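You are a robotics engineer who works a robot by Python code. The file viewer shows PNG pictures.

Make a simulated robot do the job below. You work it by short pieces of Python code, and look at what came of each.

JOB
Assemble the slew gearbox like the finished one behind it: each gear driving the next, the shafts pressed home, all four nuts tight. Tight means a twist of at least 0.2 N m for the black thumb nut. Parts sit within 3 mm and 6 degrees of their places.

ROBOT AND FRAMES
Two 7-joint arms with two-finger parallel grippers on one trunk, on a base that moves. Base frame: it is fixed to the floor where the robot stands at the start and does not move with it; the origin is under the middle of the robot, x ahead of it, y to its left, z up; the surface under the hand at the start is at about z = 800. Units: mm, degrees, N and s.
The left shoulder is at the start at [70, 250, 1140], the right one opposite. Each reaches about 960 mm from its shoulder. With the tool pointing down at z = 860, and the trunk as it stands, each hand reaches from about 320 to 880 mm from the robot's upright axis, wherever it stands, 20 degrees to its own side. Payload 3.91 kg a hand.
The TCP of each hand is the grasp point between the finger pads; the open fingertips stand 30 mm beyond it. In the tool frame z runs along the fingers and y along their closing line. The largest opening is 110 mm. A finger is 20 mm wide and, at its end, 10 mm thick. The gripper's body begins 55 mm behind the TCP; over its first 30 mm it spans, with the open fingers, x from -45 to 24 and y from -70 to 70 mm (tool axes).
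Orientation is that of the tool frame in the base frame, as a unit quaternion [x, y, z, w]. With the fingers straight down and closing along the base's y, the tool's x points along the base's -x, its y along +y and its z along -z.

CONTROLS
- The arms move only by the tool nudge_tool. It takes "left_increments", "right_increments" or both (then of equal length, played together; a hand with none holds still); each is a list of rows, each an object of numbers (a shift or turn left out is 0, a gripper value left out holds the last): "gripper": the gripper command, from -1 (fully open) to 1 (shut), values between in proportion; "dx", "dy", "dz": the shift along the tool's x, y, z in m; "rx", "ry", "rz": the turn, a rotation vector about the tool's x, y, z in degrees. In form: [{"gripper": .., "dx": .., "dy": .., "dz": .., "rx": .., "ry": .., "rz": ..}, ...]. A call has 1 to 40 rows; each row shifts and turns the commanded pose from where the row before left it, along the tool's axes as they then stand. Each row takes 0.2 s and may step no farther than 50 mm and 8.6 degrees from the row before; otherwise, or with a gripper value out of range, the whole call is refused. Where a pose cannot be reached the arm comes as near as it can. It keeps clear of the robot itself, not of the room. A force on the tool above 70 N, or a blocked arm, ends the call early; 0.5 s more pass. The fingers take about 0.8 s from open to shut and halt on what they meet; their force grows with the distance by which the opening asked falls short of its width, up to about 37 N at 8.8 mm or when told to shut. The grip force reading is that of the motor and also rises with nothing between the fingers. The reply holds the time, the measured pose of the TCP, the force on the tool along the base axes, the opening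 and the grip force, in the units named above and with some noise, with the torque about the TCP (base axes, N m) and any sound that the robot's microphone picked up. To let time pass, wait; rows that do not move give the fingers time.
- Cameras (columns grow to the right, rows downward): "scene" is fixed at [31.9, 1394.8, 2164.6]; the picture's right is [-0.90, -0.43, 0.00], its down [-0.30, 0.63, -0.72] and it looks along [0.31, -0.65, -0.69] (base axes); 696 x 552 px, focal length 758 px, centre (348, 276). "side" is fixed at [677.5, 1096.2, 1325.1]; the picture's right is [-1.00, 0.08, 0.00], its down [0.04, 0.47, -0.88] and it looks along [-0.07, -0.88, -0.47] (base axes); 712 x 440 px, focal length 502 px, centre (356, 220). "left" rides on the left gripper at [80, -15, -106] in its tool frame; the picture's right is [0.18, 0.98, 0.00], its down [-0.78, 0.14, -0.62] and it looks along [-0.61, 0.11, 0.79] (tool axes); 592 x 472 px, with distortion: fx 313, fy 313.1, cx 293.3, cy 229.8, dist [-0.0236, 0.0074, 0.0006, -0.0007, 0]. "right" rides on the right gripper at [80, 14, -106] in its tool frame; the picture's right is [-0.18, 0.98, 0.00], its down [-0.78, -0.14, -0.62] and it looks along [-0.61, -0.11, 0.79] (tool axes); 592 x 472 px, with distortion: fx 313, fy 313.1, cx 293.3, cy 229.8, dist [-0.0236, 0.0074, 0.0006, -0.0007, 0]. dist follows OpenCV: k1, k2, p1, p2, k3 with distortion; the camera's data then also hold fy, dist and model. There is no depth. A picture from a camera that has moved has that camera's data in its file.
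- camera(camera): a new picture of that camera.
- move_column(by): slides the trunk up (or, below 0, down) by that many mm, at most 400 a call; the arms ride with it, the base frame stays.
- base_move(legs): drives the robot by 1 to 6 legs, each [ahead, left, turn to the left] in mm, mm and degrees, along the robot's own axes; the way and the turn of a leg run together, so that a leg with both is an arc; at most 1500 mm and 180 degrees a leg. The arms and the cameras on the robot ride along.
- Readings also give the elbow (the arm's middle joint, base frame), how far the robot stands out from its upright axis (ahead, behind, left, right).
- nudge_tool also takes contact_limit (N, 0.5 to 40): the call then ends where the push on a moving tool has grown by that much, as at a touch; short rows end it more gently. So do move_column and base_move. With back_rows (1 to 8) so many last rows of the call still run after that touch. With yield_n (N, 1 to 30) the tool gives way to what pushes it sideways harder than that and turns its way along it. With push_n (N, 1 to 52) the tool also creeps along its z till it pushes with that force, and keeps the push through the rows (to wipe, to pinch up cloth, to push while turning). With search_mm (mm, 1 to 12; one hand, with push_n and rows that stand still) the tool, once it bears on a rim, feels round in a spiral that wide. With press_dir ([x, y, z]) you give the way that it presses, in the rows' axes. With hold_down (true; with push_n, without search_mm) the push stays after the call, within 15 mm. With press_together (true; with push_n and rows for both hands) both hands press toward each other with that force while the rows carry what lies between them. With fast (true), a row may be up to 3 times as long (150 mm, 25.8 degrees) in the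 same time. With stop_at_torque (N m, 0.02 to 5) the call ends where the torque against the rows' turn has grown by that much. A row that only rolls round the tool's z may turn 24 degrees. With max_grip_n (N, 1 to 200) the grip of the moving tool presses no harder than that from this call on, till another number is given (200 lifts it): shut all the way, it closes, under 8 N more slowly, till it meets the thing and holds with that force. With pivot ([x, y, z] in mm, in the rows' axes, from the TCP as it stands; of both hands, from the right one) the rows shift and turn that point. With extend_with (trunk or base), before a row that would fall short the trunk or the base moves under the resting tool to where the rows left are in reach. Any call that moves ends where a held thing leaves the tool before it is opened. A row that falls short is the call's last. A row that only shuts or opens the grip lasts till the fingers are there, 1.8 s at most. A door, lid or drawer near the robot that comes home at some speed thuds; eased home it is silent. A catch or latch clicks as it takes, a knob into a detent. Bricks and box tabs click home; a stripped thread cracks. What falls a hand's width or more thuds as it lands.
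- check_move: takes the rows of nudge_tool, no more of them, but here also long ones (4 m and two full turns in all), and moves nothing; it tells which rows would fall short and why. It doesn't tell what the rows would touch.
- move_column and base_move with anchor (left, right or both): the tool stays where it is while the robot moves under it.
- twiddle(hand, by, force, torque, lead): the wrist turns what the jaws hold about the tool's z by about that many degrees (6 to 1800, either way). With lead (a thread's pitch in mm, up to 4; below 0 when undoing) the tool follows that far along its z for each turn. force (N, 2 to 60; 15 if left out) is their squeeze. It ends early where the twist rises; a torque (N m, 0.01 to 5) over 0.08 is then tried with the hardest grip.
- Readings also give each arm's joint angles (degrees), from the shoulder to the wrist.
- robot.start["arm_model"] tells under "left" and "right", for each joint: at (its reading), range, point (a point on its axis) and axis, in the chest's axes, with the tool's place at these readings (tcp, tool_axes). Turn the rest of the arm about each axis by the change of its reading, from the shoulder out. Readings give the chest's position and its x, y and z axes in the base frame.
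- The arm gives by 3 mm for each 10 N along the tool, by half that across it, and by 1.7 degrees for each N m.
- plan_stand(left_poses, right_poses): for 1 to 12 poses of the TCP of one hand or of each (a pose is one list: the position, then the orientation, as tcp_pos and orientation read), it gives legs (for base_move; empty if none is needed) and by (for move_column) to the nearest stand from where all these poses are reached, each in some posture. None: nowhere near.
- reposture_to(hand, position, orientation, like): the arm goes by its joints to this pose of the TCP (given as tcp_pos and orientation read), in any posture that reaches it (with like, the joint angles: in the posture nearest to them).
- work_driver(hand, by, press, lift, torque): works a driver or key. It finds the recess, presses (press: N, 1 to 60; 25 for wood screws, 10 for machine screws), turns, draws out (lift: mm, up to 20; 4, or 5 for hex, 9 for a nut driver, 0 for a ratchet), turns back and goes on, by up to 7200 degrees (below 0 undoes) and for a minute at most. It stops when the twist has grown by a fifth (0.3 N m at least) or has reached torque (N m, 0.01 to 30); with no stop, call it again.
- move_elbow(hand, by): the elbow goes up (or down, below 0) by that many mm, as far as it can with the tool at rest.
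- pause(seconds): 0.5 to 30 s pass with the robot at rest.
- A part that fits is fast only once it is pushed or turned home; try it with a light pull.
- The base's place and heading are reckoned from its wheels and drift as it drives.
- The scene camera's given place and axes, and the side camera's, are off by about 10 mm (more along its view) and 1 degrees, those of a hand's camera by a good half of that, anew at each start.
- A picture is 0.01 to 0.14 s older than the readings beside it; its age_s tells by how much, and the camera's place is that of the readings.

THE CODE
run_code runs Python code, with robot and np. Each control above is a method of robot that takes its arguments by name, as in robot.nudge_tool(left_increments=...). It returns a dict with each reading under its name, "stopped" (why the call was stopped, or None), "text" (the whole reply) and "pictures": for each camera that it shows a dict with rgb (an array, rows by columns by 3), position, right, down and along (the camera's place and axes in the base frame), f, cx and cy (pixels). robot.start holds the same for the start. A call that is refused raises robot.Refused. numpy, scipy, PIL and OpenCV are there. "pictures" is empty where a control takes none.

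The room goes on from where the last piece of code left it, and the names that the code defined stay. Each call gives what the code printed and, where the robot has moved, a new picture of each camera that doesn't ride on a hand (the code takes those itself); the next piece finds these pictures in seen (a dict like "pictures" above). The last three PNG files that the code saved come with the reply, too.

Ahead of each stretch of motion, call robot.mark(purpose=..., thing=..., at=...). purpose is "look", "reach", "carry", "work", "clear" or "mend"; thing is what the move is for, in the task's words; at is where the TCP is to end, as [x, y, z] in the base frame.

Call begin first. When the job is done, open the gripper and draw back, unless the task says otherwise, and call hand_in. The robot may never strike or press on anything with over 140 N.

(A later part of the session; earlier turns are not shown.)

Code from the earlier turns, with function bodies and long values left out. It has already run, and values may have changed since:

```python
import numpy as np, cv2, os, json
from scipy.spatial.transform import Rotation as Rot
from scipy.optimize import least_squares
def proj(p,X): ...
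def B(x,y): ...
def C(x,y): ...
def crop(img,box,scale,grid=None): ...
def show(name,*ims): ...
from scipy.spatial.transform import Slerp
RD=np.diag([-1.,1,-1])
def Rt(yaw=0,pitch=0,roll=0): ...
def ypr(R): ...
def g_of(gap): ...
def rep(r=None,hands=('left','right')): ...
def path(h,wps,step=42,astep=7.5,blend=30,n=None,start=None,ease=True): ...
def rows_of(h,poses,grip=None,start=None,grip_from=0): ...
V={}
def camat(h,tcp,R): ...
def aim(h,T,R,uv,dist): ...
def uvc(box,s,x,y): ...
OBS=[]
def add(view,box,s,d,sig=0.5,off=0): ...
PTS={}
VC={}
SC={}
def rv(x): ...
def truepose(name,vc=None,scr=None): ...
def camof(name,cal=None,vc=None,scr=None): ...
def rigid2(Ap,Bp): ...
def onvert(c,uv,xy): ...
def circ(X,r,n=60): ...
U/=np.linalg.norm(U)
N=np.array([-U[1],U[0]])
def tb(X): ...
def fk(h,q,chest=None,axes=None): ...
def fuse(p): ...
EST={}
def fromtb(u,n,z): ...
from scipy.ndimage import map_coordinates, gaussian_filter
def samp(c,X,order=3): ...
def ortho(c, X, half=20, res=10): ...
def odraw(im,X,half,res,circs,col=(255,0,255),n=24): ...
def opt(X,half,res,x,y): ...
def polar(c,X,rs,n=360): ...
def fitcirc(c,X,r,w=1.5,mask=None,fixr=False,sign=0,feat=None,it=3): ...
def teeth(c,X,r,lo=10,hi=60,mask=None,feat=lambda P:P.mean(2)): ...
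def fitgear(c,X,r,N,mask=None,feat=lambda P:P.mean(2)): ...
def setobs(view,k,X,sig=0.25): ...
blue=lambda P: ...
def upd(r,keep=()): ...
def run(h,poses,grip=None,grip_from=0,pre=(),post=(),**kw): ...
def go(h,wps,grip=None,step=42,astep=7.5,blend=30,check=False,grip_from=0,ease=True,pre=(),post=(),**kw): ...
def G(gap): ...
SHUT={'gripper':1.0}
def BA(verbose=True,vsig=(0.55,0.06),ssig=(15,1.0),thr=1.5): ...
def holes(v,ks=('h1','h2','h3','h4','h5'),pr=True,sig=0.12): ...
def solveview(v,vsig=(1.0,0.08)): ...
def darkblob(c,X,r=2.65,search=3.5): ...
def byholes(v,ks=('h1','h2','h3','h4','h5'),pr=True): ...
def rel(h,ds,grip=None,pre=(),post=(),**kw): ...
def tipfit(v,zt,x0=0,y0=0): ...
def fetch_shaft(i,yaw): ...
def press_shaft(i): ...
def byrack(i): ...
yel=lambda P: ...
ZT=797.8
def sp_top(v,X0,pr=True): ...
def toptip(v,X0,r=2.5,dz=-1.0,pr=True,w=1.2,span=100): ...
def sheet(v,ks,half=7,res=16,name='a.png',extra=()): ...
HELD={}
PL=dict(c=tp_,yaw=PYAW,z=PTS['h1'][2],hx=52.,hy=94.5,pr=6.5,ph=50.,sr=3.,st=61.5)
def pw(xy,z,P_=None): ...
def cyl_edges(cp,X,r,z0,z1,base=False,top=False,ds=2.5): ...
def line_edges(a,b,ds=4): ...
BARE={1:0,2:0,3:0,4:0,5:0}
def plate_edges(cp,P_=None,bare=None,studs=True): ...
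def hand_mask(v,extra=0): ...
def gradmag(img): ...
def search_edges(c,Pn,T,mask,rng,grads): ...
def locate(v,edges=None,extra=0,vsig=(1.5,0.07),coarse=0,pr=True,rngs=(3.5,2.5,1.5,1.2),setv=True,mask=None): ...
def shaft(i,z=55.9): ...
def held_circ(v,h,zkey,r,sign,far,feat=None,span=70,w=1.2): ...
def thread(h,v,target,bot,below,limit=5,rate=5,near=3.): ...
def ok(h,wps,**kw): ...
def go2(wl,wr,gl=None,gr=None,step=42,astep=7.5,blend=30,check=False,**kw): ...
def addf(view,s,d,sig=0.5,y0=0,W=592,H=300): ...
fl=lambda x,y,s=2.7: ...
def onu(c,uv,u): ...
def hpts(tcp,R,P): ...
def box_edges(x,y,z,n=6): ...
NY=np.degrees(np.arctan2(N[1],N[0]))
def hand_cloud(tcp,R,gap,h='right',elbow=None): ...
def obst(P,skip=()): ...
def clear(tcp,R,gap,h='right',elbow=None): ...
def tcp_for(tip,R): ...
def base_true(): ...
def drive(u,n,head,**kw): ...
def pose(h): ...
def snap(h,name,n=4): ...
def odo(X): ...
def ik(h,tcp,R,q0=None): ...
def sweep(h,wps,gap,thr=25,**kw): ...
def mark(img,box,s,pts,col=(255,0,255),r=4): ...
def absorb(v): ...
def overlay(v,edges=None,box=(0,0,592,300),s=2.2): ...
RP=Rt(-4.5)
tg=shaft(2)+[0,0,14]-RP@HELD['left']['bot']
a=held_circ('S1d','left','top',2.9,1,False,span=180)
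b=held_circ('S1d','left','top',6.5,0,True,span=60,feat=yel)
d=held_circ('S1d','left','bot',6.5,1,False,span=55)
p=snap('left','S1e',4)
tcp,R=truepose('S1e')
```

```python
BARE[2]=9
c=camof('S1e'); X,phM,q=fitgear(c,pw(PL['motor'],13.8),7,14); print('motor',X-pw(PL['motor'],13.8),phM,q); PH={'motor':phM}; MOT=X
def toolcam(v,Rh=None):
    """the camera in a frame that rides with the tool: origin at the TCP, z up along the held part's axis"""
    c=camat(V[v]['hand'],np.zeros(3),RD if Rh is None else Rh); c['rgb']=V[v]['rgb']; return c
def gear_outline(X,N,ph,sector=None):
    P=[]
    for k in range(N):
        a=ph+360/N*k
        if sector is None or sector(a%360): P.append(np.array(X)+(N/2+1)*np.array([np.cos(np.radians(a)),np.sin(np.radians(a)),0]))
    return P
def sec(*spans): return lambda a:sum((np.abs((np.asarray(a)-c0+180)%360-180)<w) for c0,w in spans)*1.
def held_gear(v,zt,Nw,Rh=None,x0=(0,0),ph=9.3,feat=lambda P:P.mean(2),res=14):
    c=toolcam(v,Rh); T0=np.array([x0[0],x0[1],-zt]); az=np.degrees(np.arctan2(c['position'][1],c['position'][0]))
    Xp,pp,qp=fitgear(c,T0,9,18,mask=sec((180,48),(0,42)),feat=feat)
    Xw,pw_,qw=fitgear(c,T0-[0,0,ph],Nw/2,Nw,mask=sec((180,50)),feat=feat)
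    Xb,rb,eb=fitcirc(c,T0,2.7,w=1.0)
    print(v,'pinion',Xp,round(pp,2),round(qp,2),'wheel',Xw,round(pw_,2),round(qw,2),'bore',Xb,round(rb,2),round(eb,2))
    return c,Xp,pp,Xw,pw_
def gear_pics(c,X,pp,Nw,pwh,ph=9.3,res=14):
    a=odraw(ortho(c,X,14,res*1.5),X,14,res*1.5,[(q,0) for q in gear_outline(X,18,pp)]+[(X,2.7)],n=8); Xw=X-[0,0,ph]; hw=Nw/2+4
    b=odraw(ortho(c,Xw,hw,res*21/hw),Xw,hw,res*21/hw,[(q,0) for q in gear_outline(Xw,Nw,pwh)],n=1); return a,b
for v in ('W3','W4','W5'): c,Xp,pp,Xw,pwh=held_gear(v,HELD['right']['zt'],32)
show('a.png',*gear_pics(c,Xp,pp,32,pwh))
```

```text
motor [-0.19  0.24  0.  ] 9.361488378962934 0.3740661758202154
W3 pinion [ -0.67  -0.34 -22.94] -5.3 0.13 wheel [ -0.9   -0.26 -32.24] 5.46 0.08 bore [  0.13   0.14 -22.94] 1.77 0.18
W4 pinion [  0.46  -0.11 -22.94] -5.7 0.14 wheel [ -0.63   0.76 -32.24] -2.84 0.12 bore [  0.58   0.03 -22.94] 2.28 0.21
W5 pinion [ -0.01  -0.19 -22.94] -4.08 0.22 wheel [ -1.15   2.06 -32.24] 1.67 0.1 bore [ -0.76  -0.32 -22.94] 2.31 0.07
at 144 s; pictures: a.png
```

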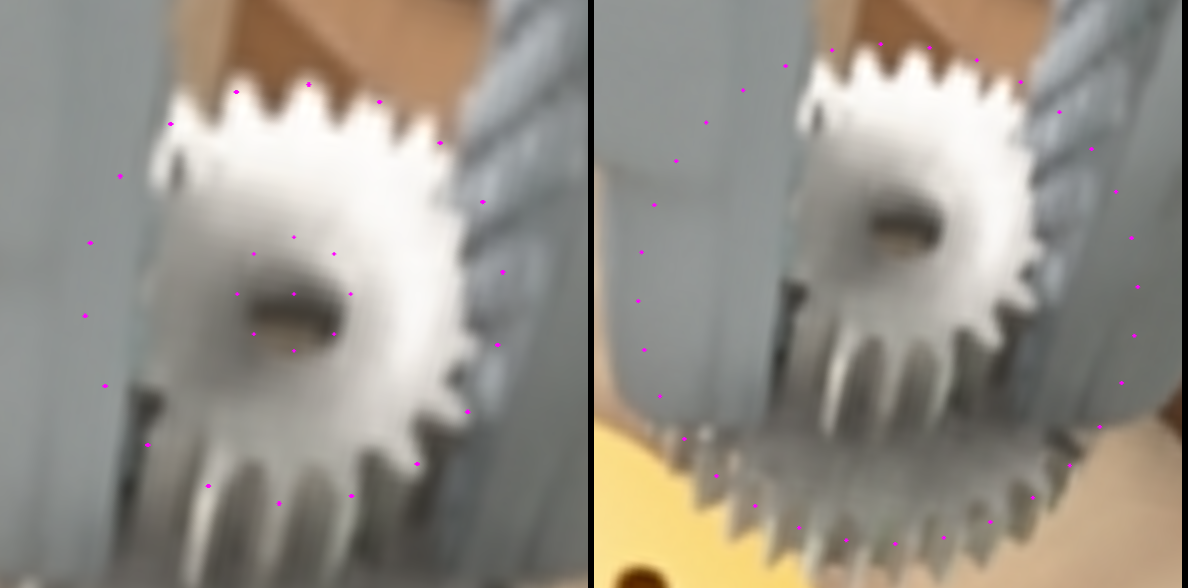

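```python
def phase_at(c,X,N,mask=None,feat=lambda P:P.mean(2),dr=0):
    a=np.linspace(0,2*np.pi,1440,endpoint=False); r=N/2+dr; Pm=feat(polar(c,X,np.array([r-.3,r,r+.3]),1440)).mean(0); Pm=Pm-gaussian_filter(Pm,1440/N*.7,mode='wrap')
    m=1. if mask is None else gaussian_filter(mask(np.degrees(a)),10,mode='wrap'); F=(np.tanh(Pm/25)*m*np.exp(1j*N*a)).sum()/np.sum(m+0*a)
    return round(float(np.degrees(np.angle(F))/N),2),round(float(abs(F)),2)
Xg=np.array([0.2,-0.15,-HELD['right']['zt']])
for v in ('W3','W4','W5'):
    c=toolcam(v); print(v,phase_at(c,Xg,18,sec((0,35))),phase_at(c,Xg,18,sec((172,35))),phase_at(c,Xg-[0,0,9.3],32,sec((172,28))))
def mesh_yaw(XA,phA,NA,XB,ph_tool,NB,near):
    th=np.degrees(np.arctan2(XB[1]-XA[1],XB[0]-XA[0])); a=((th-phA)*NA/360)%1; b=(0.5-a)%1
    phB=th+180-b*360/NB; psi=phB-ph_tool; p=360/NB; return psi+np.round((near-psi)/p)*p
psi=mesh_yaw(MOT,PH['motor'],14,shaft(1),-5.6,32,-84); print('yaw',psi)
HELD['right'].update(top=RD.T@Xg,bot=RD.T@(Xg-[0,0,17]),phw=-5.6,php=-5.0)
Rh=Rt(psi); tg=shaft(1)+[0,0,30]-Rh@HELD['right']['bot']; print(tg)
p0,R=pose('left')
wl=[(np.r_[p0[:2],965],None),(fromtb(-70,200,1000),Rt(15))]; wr=[(tg+[0,-120,45],Rt(psi+15)),(tg+[0,0,25],Rh),(tg,Rh)]
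print(ok('left',wl),ok('right',wr+[(tg-[0,0,87],Rh)]))
q,el,err=ik('right',tg-[0,0,87],Rh); print(q,tb(el),el[2],err)
```

```text
W3 (-6.18, 0.32) (-3.33, 0.15) (-4.71, 0.19)
W4 (-4.32, 0.28) (-5.89, 0.32) (5.54, 0.35)
W5 (-4.63, 0.55) (-3.36, 0.32) (-5.47, 0.15)
yaw -86.23367864462773
[671.15 449.12 953.24]
right hand would fall short: row 12, 13, 14, 15, 16, 17, 18 (row 12: the arm would meet the other arm; short by 8.0 mm and 1.0 degrees; the last pose is in reach with the trunk moved by -300.0 mm; with extend_with the robot looks for a place from which the rows are in reach)
True False
[  69.19   -0.3   -87.28   65.3  -110.17   84.02   -6.47] [552.42 214.06] 1101.5829939365735 0.010617113801275271
at 144 s; pictures: scene, side
```

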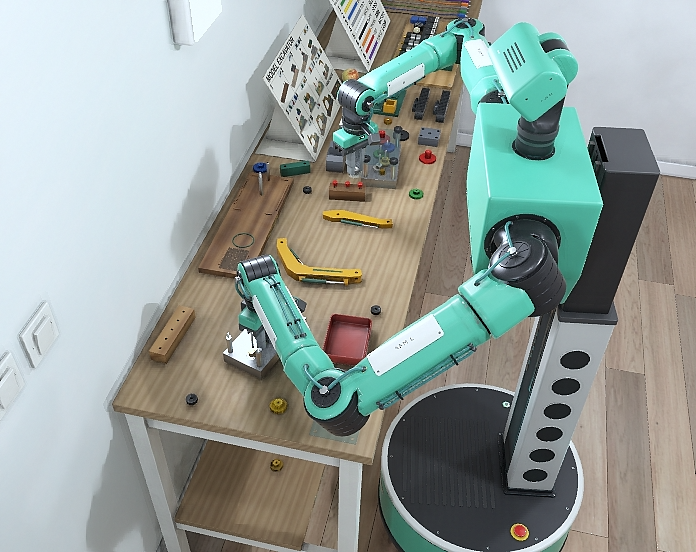

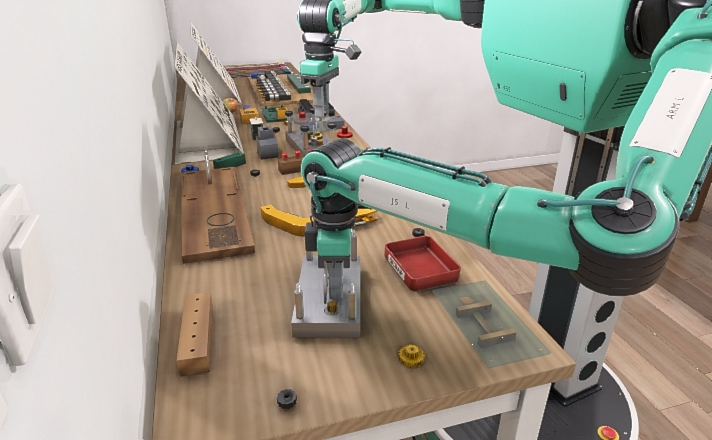

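```python
tg=shaft(1)+[0,0,13]-Rh@HELD['right']['bot']
robot.mark(purpose='clear',thing='9 mm spacer',at=odo(np.r_[p0[:2],930]))
r=go('left',[(np.r_[p0[:2],925],None)],step=28,ease=False,pre=[G(19)])
wl=[(np.r_[p0[:2],965],None),(fromtb(-70,200,1000),Rt(15))]; wr=[(tg+[0,-150,55],Rt(psi+15)),(tg+[0,0,30],Rh),(tg,Rh)]
if go2(wl,wr,check=True):
    robot.mark(purpose='carry',thing='white gear',at=odo(tg-[0,0,69]))
    r=go2(wl,wr,g_of(40)); rep(r)
    p=snap('right','W6',6); res=locate('W6',extra=(19,41),coarse=5,vsig=(3,0.15))
    show('a.png',overlay('W6',s=2.6))
```

```text
t 150.1 stopped: None
  left [475.0, 696.1, 998.8] ypr [15.74  0.05 -0.47] F [0.1, 0.0, -0.6] T [-0.03, -0.02, 0.0] gap 39.9 gf 0.1 q [58.6, 65.1, -58.5, 109.2, 78.9, -96.1, 33.8] elb [112.0, 787.1, 1153.7]
  right [654.9, 459.0, 937.5] ypr [-85.22   0.01   0.32] F [0.6, 0.1, -0.8] T [0.01, -0.03, 0.0] gap 15.8 gf 36.5 q [76.3, 2.1, -87.1, 72.3, -104.2, 87.9, -2.8] elb [644.8, 86.8, 1146.9]
  | left joints allow a turn about the tool's z of: [200.0, -140.0]
  | right joints allow a turn about the tool's z of: [180.0, -170.0]
  | robot x, y, heading: [127.2, 140.2, 21.8]
W6 reading - reckoned [ 0.65 -0.12  1.28]
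W6 corr [ 0.74  1.52 -0.19  0.07  0.12 -0.03] n 210 med 0.12 tcp [672.56 450.51 937.33] [-86.03  -0.06   0.25]
at 150 s; pictures: scene, side, a.png
```

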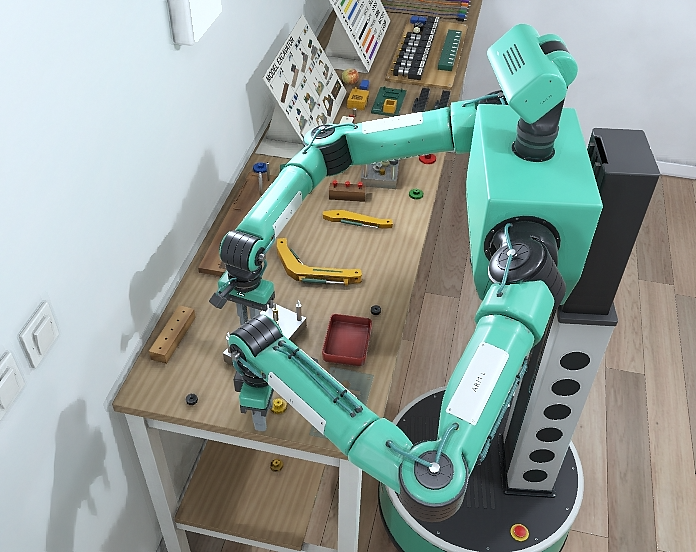

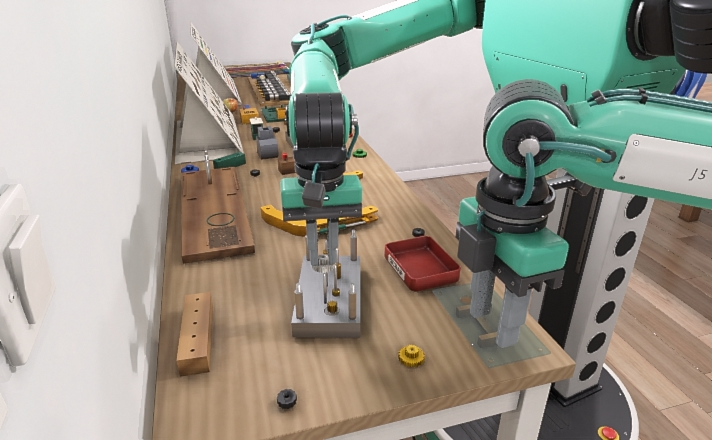

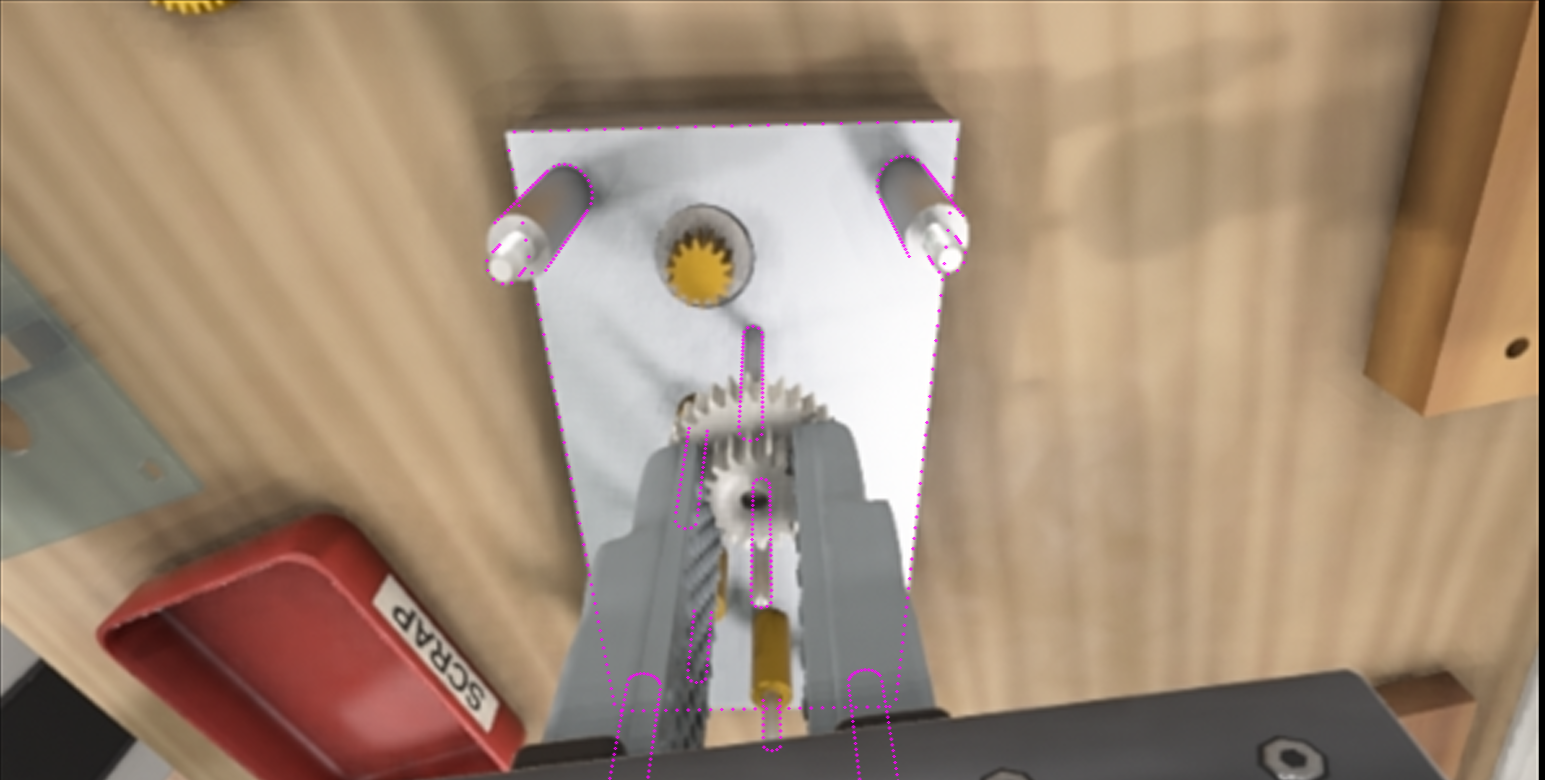

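```python
c=camof('W6'); X,phM,q=fitgear(c,pw(PL['motor'],13.8),7,14); print('motor',X-MOT,phM,q)
c=toolcam('W6'); print(fitgear(c,Xg,9,18,mask=sec((180,48),(0,42))),phase_at(c,Xg-[0,0,9.3],32,sec((172,28))))
def thread(h,v,target,bot,below,limit=5,rate=5,near=3.,Rg=None,slow=()):
    tcp,R=truepose(v); EST[h]=(tcp,R); Rg=R if Rg is None else Rg; e=tcp+R@bot-target; print('offset',e); hh=e[2]-near
    sl=Slerp([0,1],Rot.from_matrix([R,Rg])); poses=[]
    for f,fz in ((.6,1/3),(1,2/3),(1,1)):
        Q=sl(f).as_matrix(); poses.append((target+np.r_[e[:2]*(1-f),e[2]-hh*fz]-Q@bot,Q))
    z=near
    while z>-below+1e-6:
        fine=z>-3+1e-6 or any(-a+rate>z>-b for a,b in slow)
        z=max(z-(1.5 if fine else rate),-below); poses.append((target+[0,0,z]-Rg@bot,Rg))
    r=run(h,poses,contact_limit=limit); rep(r,[h]); return r
r=thread('right','W6',shaft(1),HELD['right']['bot'],55.9+1.0,rate=5,Rg=Rh,slow=((42,45),),limit=4)
p=snap('right','W7',6); locate('W7',extra=(19,41)); tcp,R=truepose('W7'); print(tcp+R@HELD['right']['bot']-shaft(1,0))
show('a.png',crop(p['rgb'],(200,80,400,240),5))
```

```text
motor [-0.14 -0.34  0.  ] 11.0513259785383 0.29077875059129477
(array([ -0.99,   0.35, -22.94]), np.float64(0.7363021346854642), np.float64(0.16573492381883936)) (-4.37, 0.36)
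offset [ 1.58  1.45 14.09]
t 152.9 stopped: stopped in row 12 (right hand): the force on the tool changed by as much as was asked; the commanded pose now lies on the row's line, as far along as the tool got
  right [652.4, 456.8, 905.1] ypr [-85.7    0.25   0.07] F [1.6, 2.1, -0.7] T [0.08, -0.06, -0.02] gap 15.8 gf 37.6 q [74.0, 1.9, -88.6, 70.9, -105.5, 85.6, -2.9] elb [637.4, 85.1, 1130.1]
  | right joints allow a turn about the tool's z of: [180.0, -170.0]
  | robot x, y, heading: [127.2, 140.2, 21.8]
  | stopped in row 12 (right hand): the force on the tool changed by as much as was asked; the commanded pose now lies on the row's line, as far along as the tool got
W7 corr [0.66 1.6  0.2  0.02 0.06 0.01] n 214 med 0.2 tcp [671.04 448.75 904.94] [-86.51   0.17  -0.04]
[-0.13 -0.49 37.6 ]
at 153 s; pictures: scene, side, a.png
```

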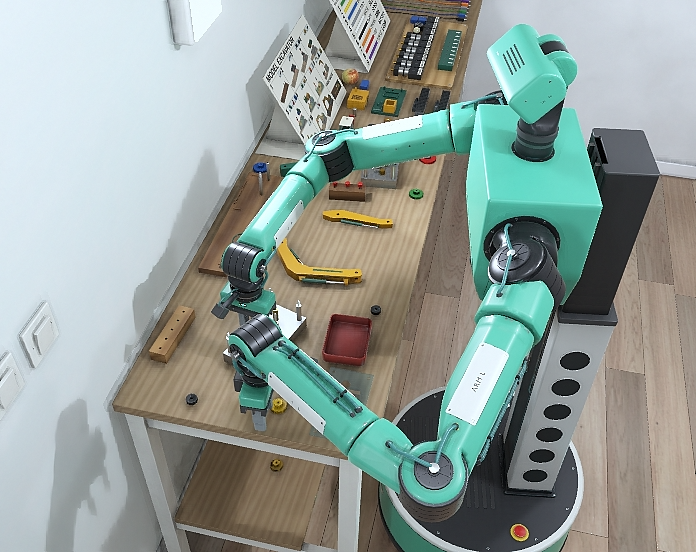

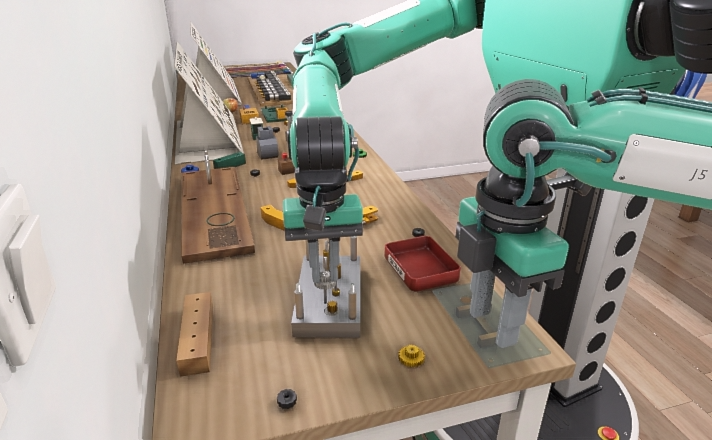

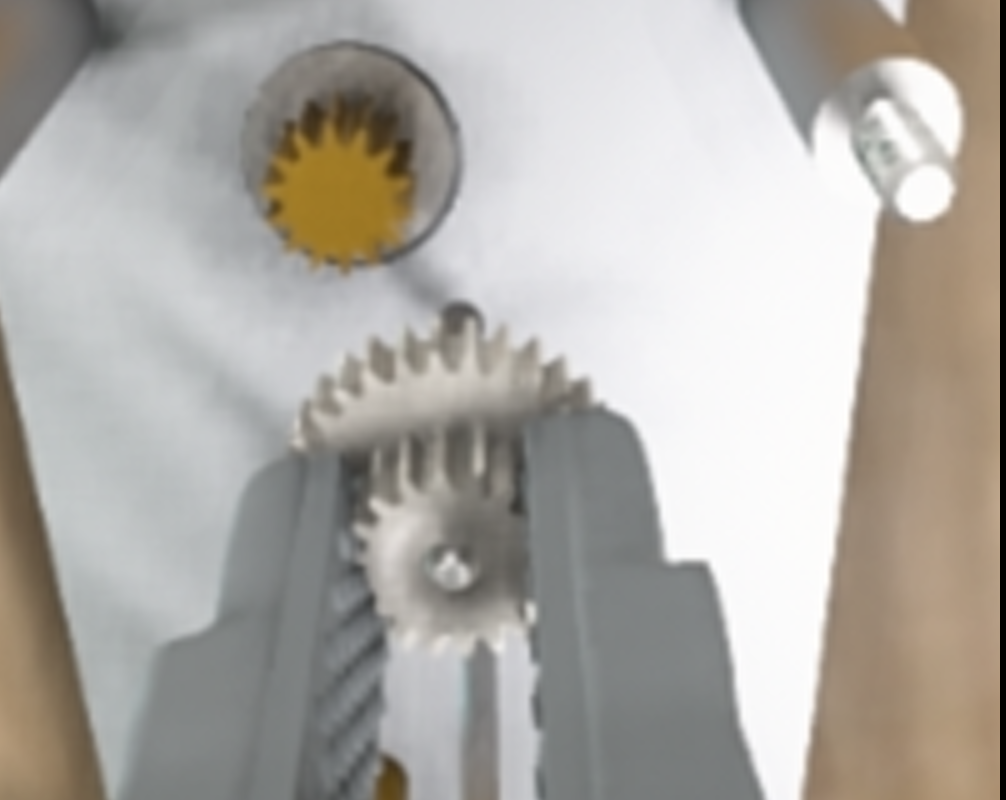

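```python
c=camof('W7'); X,phM,q=fitgear(c,pw(PL['motor'],13.8),7,14); print('motor',X-MOT,phM,q)
zb=(tcp+R@HELD['right']['bot'])[2]; Xw=np.r_[shaft(1)[:2],zb+7.7]; az=np.degrees(np.arctan2(*(c['position']-Xw)[[1,0]]))
for dz in (-1,0,1): print(phase_at(c,Xw+[0,0,dz],32,sec((az,25))))
print('pinion',phase_at(c,Xw+[0,0,9.3],18,sec((az+180,30))),phase_at(c,Xw+[0,0,9.3],18,sec((az,30))),'expected',(ypr(R)[0]-5.6)%11.25,(ypr(R)[0]-5.0)%20)
print('needed wheel phase',[mesh_yaw(MOT,m,14,shaft(1),0,32,0) for m in (9.4,phM)])
phw=phase_at(c,Xw,32,sec((az,25)))[0]
M0=pw(PL['motor'],13.8)
show('a.png',odraw(ortho(c,Xw,20,18),Xw,20,18,[(q,0) for q in gear_outline(Xw,32,phw)],n=1),odraw(ortho(c,X,12,25),X,12,25,[(q,0) for q in gear_outline(X,14,phM)],n=1))
```

```text
motor [ 0.01 -0.09  0.  ] 11.658266157584723 0.2153843690447123
(-0.14, 0.38)
(-0.34, 0.4)
(-0.57, 0.35)
pinion (-8.04, 0.17) (-6.98, 0.33) expected 9.135720519218424 8.485720519218418
needed wheel phase [np.float64(-1.8505274788314523), np.float64(-2.8385189227747674)]
at 153 s; pictures: a.png
```

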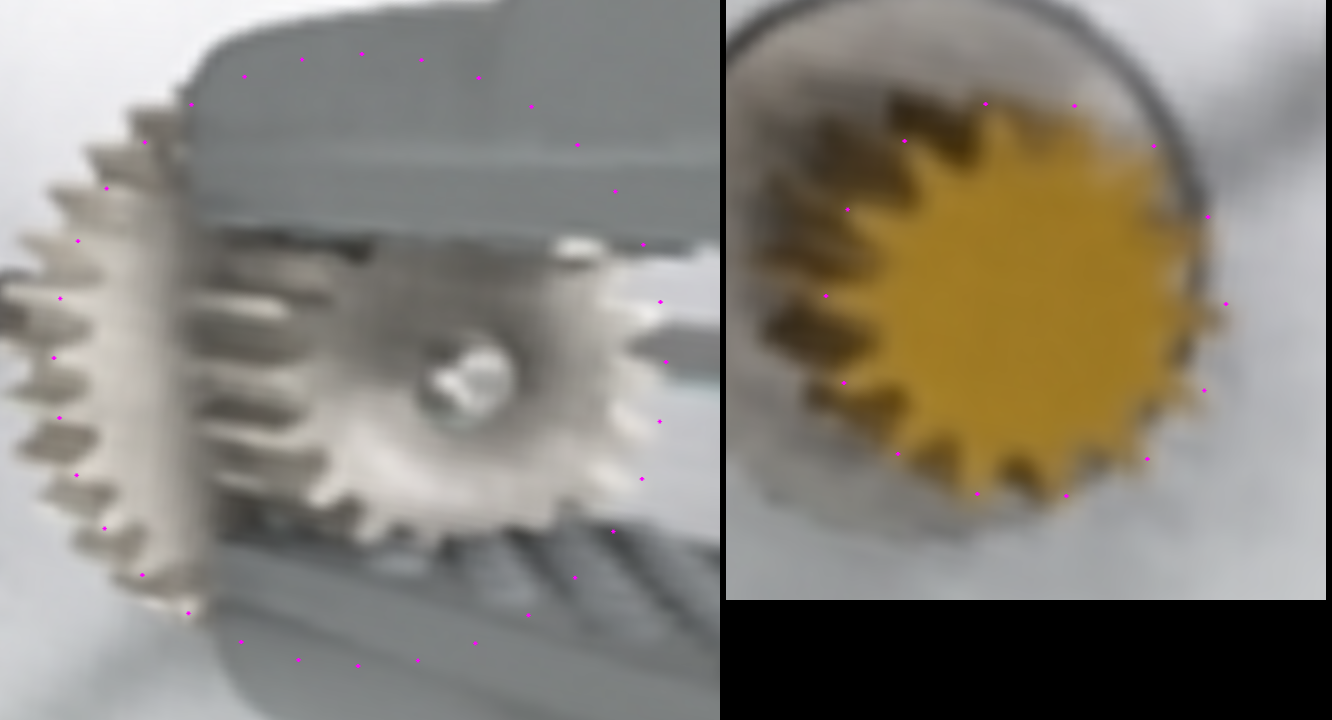

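```python
def lower(h,dxy,dyaw,dist,limit=7,rate=4,slow=()):
    p,R=pose(h); Q=rv([0,0,dyaw])@R; poses=[]; z=0
    while z<dist-1e-6:
        z=min(z+(1.5 if any(a-rate<z<b for a,b in slow) else rate),dist); poses.append((p+np.r_[dxy,-z],Q))
    r=run(h,poses,contact_limit=limit); rep(r,[h]); return r
r=lower('right',(0.3,0.5),-1.5,38.8,rate=5,slow=((23,26),))
p=snap('right','W8',6); locate('W8',extra=(19,41)); tcp,R=truepose('W8'); print(tcp+R@HELD['right']['bot']-shaft(1,0))
show('a.png',crop(p['rgb'],(200,80,400,240),5))
```

```text
t 155.4 stopped: None
  right [652.3, 457.2, 868.6] ypr [-86.92  -0.     0.  ] F [2.8, 1.3, 1.4] T [0.03, -0.1, 0.0] gap 15.8 gf 36.7 q [71.4, 1.1, -90.2, 68.3, -107.3, 82.6, -2.8] elb [630.4, 88.4, 1112.6]
  | right joints allow a turn about the tool's z of: [200.0, -170.0]
  | robot x, y, heading: [127.2, 140.2, 21.8]
W8 reading - reckoned [-1.01 -1.88  1.8 ]
W8 corr [0.87 1.43 0.16 0.03 0.   0.02] n 202 med 0.18 tcp [671.23 448.79 868.09] [-87.76  -0.05  -0.01]
[ 0.07 -0.29  0.75]
at 155 s; pictures: scene, side, a.png
```

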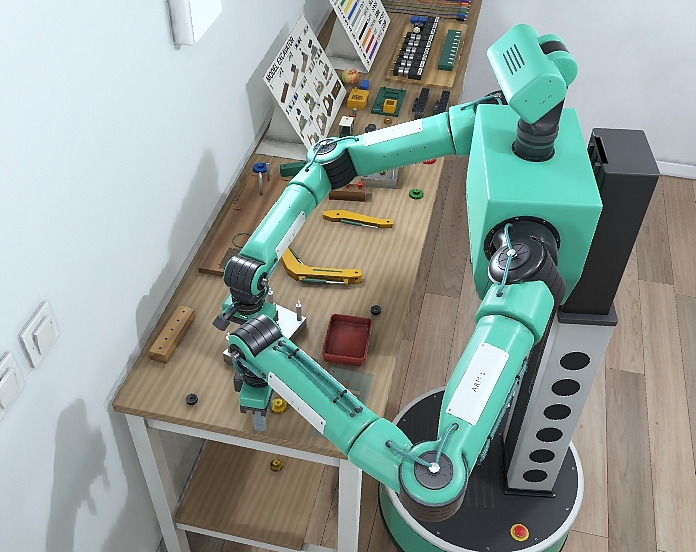

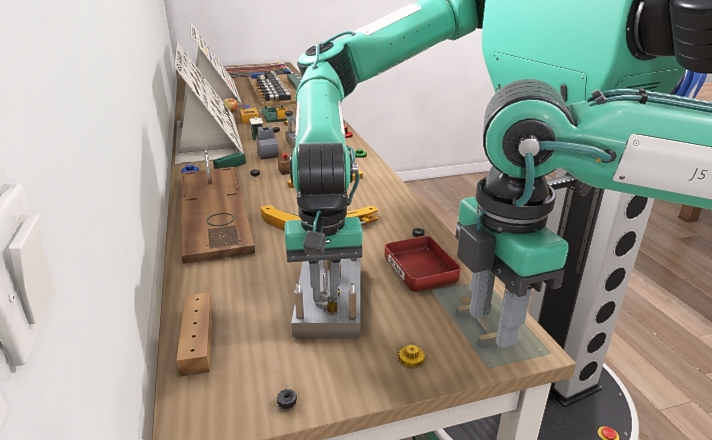

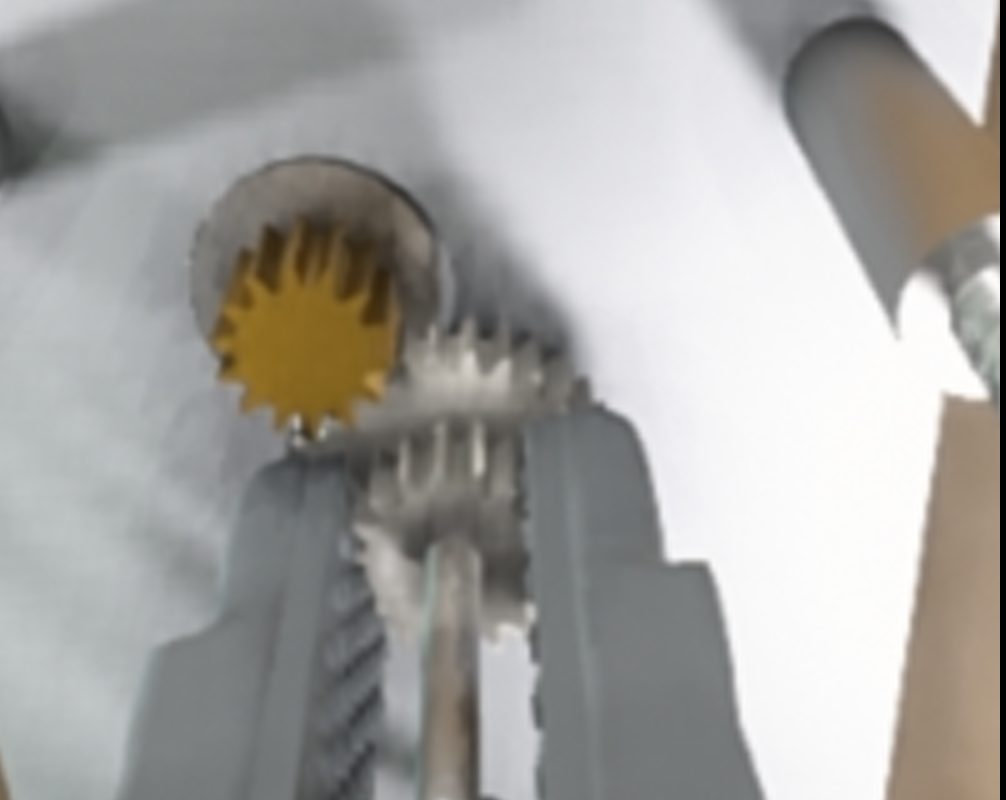

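```python
p0,R=pose('right'); BARE[1]=17
robot.mark(purpose='clear',thing='white gear',at=odo(np.r_[p0[:2],930]))
r=go('right',[(np.r_[p0[:2],930],None)],step=28,ease=False,pre=[G(25)])
p=snap('right','W9',4); locate('W9')
RQ=Rt(NY-2,10); wp=[(np.r_[p0[:2],965],None),(fromtb(560,300,1000),Rt(-45,3)),(fromtb(850,270,1000),RQ)]
if ok('right',wp,blend=60):
    robot.mark(purpose='reach',thing='18 mm spacer',at=odo(np.r_[PTS['sp2'][:2],833]))
    r=go('right',wp,g_of(44),blend=60,grip_from=2)
    r=drive(1012,-241,10); rep(r)
    p=snap('right','Q1',6); c=camof('Q1'); box=(0,0,592,300)
    show('a.png',mark(crop(c['rgb'],box,2.5),box,2.5,proj(c,[PTS[k] for k in ('sp2','p1FR','p2FL','exh','cabpin')])))
    show('b.png',crop(V['W9']['rgb'],(200,60,400,240),4))
```

```text
W9 reading - reckoned [-0.61 -2.01 -0.31]
W9 corr [ 0.4   1.28 -0.57  0.01 -0.   -0.01] n 291 med 0.12 tcp [671.03 448.05 929.11] [-87.77   0.12   0.01]
base [1008.98 -229.89] 10.658831273713444 None
t 165.1 stopped: None
  left [619.6, 112.0, 999.6] ypr [17.25 -0.05 -0.34] F [0.1, 1.7, -0.1] T [0.02, 0.02, 0.0] gap 39.9 gf 0.0 q [58.5, 65.0, -58.6, 108.8, 78.9, -96.0, 33.5] elb [257.9, 195.0, 1153.3]
  right [901.7, -769.2, 999.9] ypr [11.75  9.81  0.03] F [0.6, 0.1, 0.5] T [-0.03, -0.02, -0.03] gap 43.5 gf 0.0 q [74.9, 93.6, -84.2, 115.8, -99.0, 73.0, -144.8] elb [598.4, -1026.2, 1243.2]
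  | robot x, y, heading: [281.7, -452.4, 23.3]
at 165 s; pictures: scene, side, a.png, b.png
```

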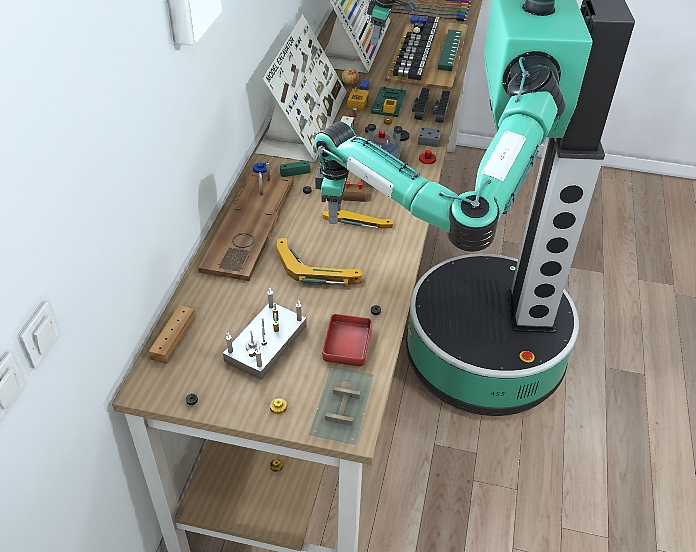

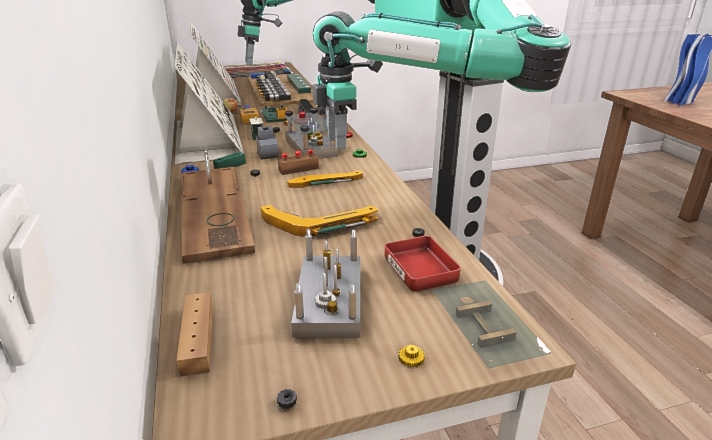

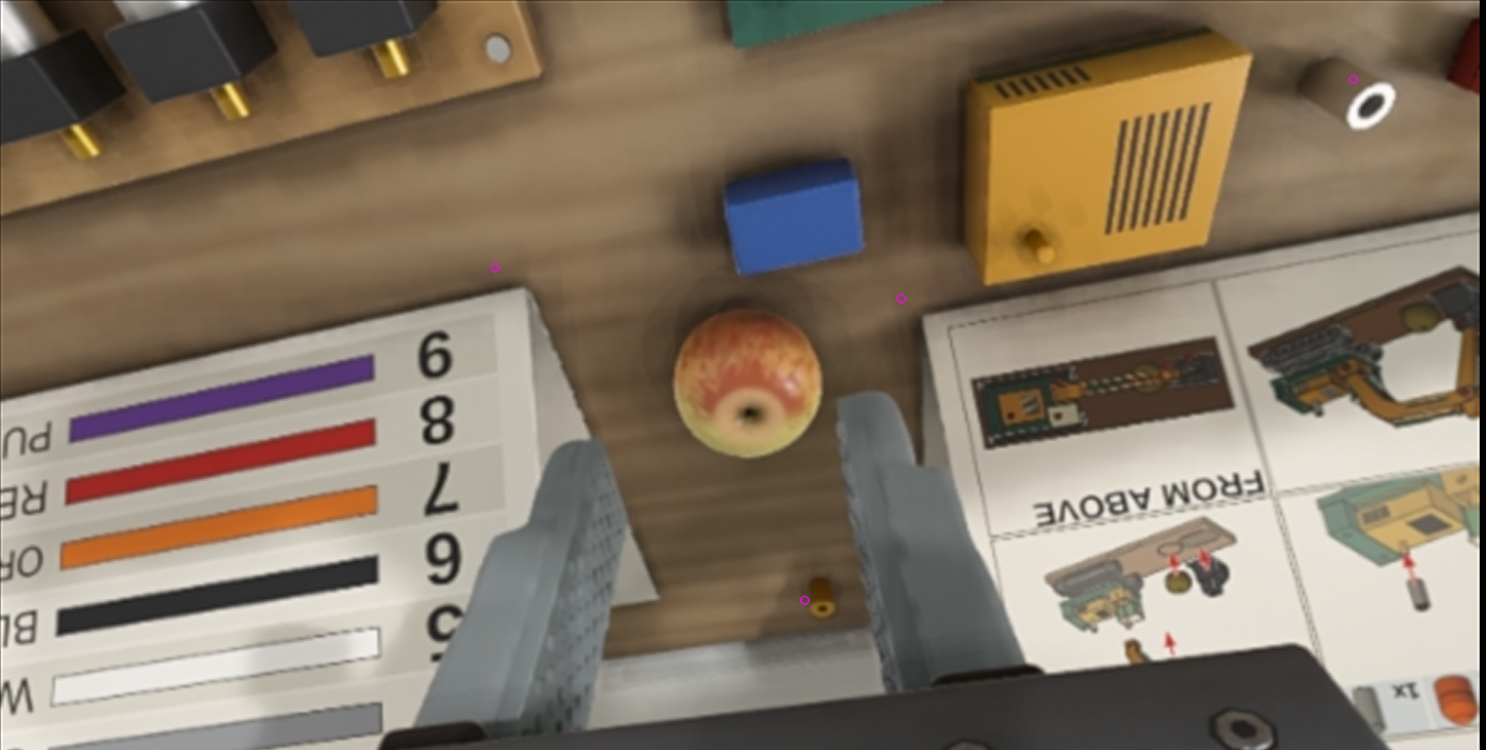

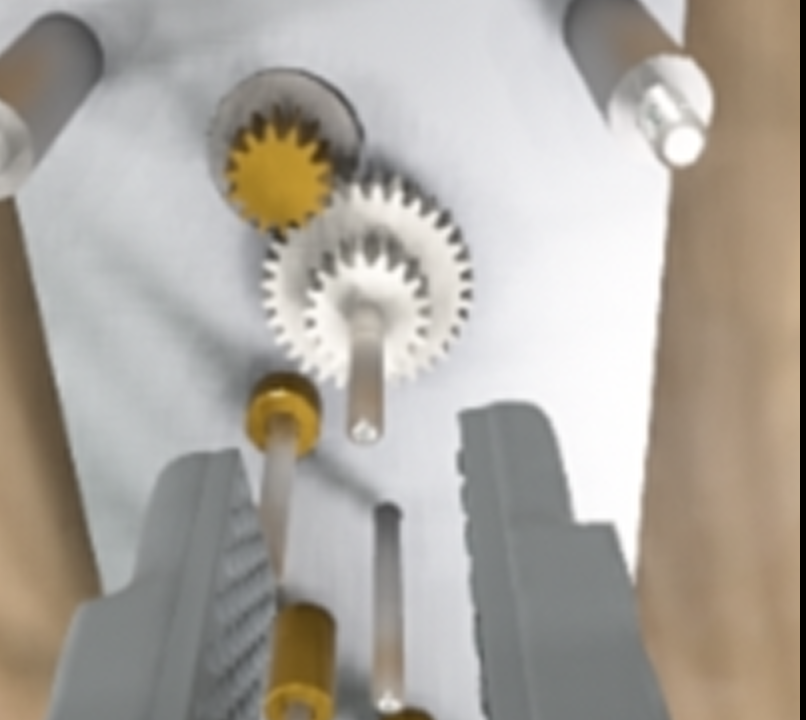

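```python
def solveview(v,vsig=(1.0,0.08)):
    oo=[o for o in OBS if o[0]==v and o[1] in PTS]; X=np.array([PTS[o[1]] for o in oo]); uv=np.array([o[2] for o in oo]); sg=np.array([o[3] for o in oo]); s0=np.repeat(vsig,3) if len(vsig)==2 else np.array(vsig)
    f=lambda d:np.r_[((proj(camof(v,vc=d),X)-uv)/sg[:,None]).ravel(),d/s0]
    s=least_squares(f,VC.get(v,np.zeros(6)),loss='soft_l1',f_scale=2.); VC[v]=s.x; EST[V[v]['hand']]=truepose(v)
    return s.x,np.abs((proj(camof(v),X)-uv)).max()
WIDE=(15,15,1.0,.07,.07,1.5)
add('Q1',box,2.5,dict(sp2=(823,607),p1FR=(922,316),p2FL=(526,287),exh=(1371,106)),0.5)
print(solveview('Q1',WIDE)); absorb('Q1')
tipg=np.r_[PTS['sp2'][:2]+7*U,803.5]; g=tcp_for(tipg,RQ); print(tb(g),g[2])
wp=[(fromtb(1464,380,935),RQ),(g+[0,0,75]-np.r_[25*N,0],RQ),(g+[0,0,34],RQ)]
sweep('right',wp+[(g,RQ)],40,step=20,blend=35)
if ok('right',wp+[(g,RQ)],blend=35):
    r=go('right',wp,g_of(40),step=28,blend=35); rep(r,['right'])
    p=snap('right','Q2',6); c=camof('Q2'); X=sp_top('Q2',PTS['sp2'])
    show('a.png',mark(crop(c['rgb'],box,2),box,2,proj(c,[PTS['sp2']]+[fromtb(1393.5,n,800) for n in (480,520,560)]+[fromtb(1544,n,800) for n in (480,520)])))
```

```text
(array([ -7.76, -10.23,   0.09,  -0.01,  -0.02,  -0.15]), np.float64(0.5684771676267246))
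stand 5 [  5.66 -11.02  -0.94] base [1015.82 -238.5 ] 10.504331838897015
[1461.12  535.6 ] 833.0442325903663
clear {'p1': (13.2, 'body'), 'p2': (27.8, 'body'), 'wall': (16.7, 'box'), 'apple': (44.1, 'fing')} q [  67.   54.  -86.   56.  -96.   61. -164.] err 0.0
t 168.8 stopped: None
  right [1137.1, -716.7, 866.6] ypr [10.73 10.11 -0.26] F [0.1, -0.1, -0.4] T [-0.04, -0.03, -0.01] gap 39.6 gf 0.1 q [69.3, 57.0, -84.9, 60.7, -97.2, 63.9, -162.5] elb [775.1, -866.1, 1163.3]
  | right joints allow a turn about the tool's z of: [330.0, -10.0]
  | robot x, y, heading: [281.7, -452.2, 23.3]
Q2 reading - reckoned [ 1.62 -1.22 -0.19]
Q2 top [1140.02 -734.38  815.82] [-0.08 -1.88  0.  ] 2.78 0.045 0.98
at 169 s; pictures: scene, side, a.png
```

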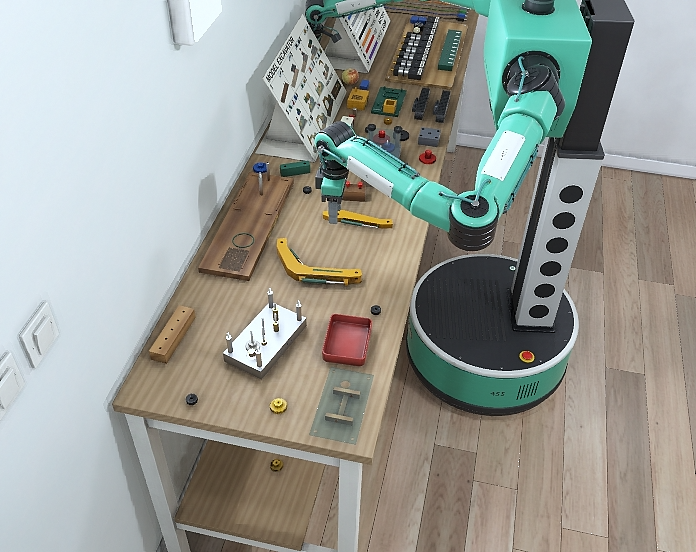

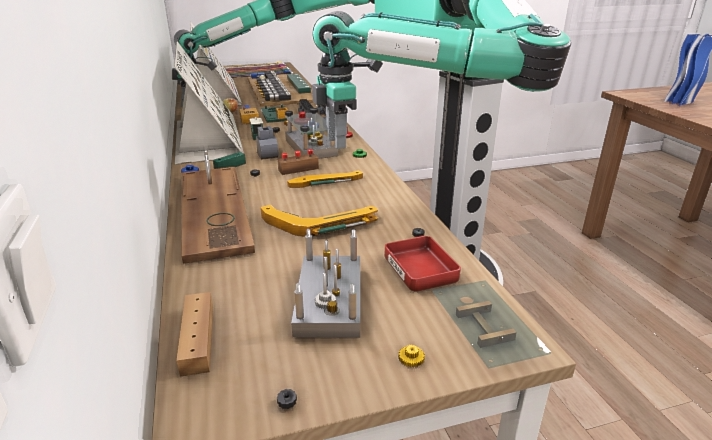

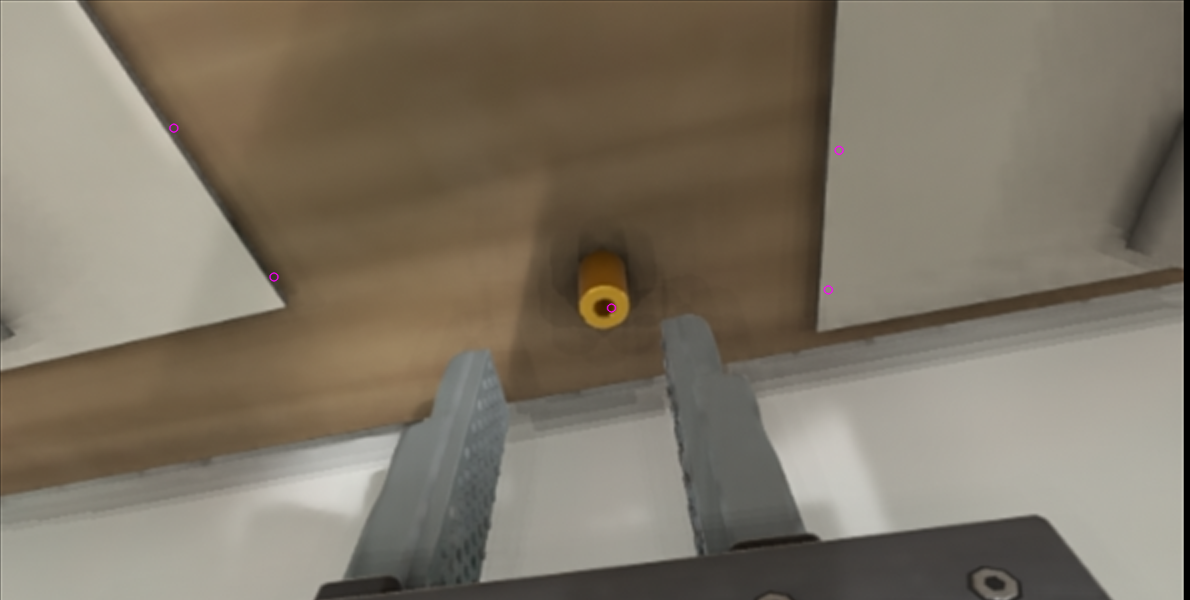

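```python
g=tcp_for(np.r_[X[:2]+5*U,803.0],RQ)
r=go('right',[(g,RQ)],step=14,post=[G(30),G(20),SHUT]); rep(r,['right'])
p=snap('right','Q3',8); tcp,R=truepose('Q3'); X=sp_top('Q3',np.r_[X[:2]+5*U,ZT+18.3])
HELD['right']=dict(top=R.T@(X-tcp),bot=R.T@(X-[0,0,18]-tcp),Rh=rv([0,0,-ypr(R)[0]])@R); print(HELD['right'],ypr(R))
c=camof('Q3'); show('a.png',crop(p['rgb'],(220,120,360,240),5),odraw(ortho(c,X,12,20),X,12,20,[(X,6.2),(X,2.8)],n=12))
```

```text
t 171.3 stopped: None
  right [1134.8, -713.9, 831.2] ypr [10.72  9.9  -0.12] F [0.2, 0.6, -0.2] T [0.01, -0.01, 0.0] gap 11.5 gf 37.2 q [66.5, 54.9, -85.1, 57.8, -97.0, 60.9, -163.3] elb [777.1, -856.6, 1144.2]
  | left_mean force: [-0.27, -0.05, 0.08]
  | right_mean force: [0.01, -0.01, 0.26]
  | right joints allow a turn about the tool's z of: [330.0, 0.0]
  | robot x, y, heading: [281.7, -452.2, 23.3]
Q3 reading - reckoned [-0.03  0.55 -0.78]
Q3 top [1140.27 -739.09  816.1 ] [-0.78  0.18  0.  ] 2.92 0.038 0.92
{'top': array([-1.66, -0.21, 16.19]), 'bot': array([ 1.42, -0.19, 33.92]), 'Rh': array([[-0.99,  0.  ,  0.17],
       [-0.  ,  1.  , -0.  ],
       [-0.17, -0.  , -0.99]])} [ 9.74  9.87 -0.06]
at 171 s; pictures: scene, side, a.png
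```

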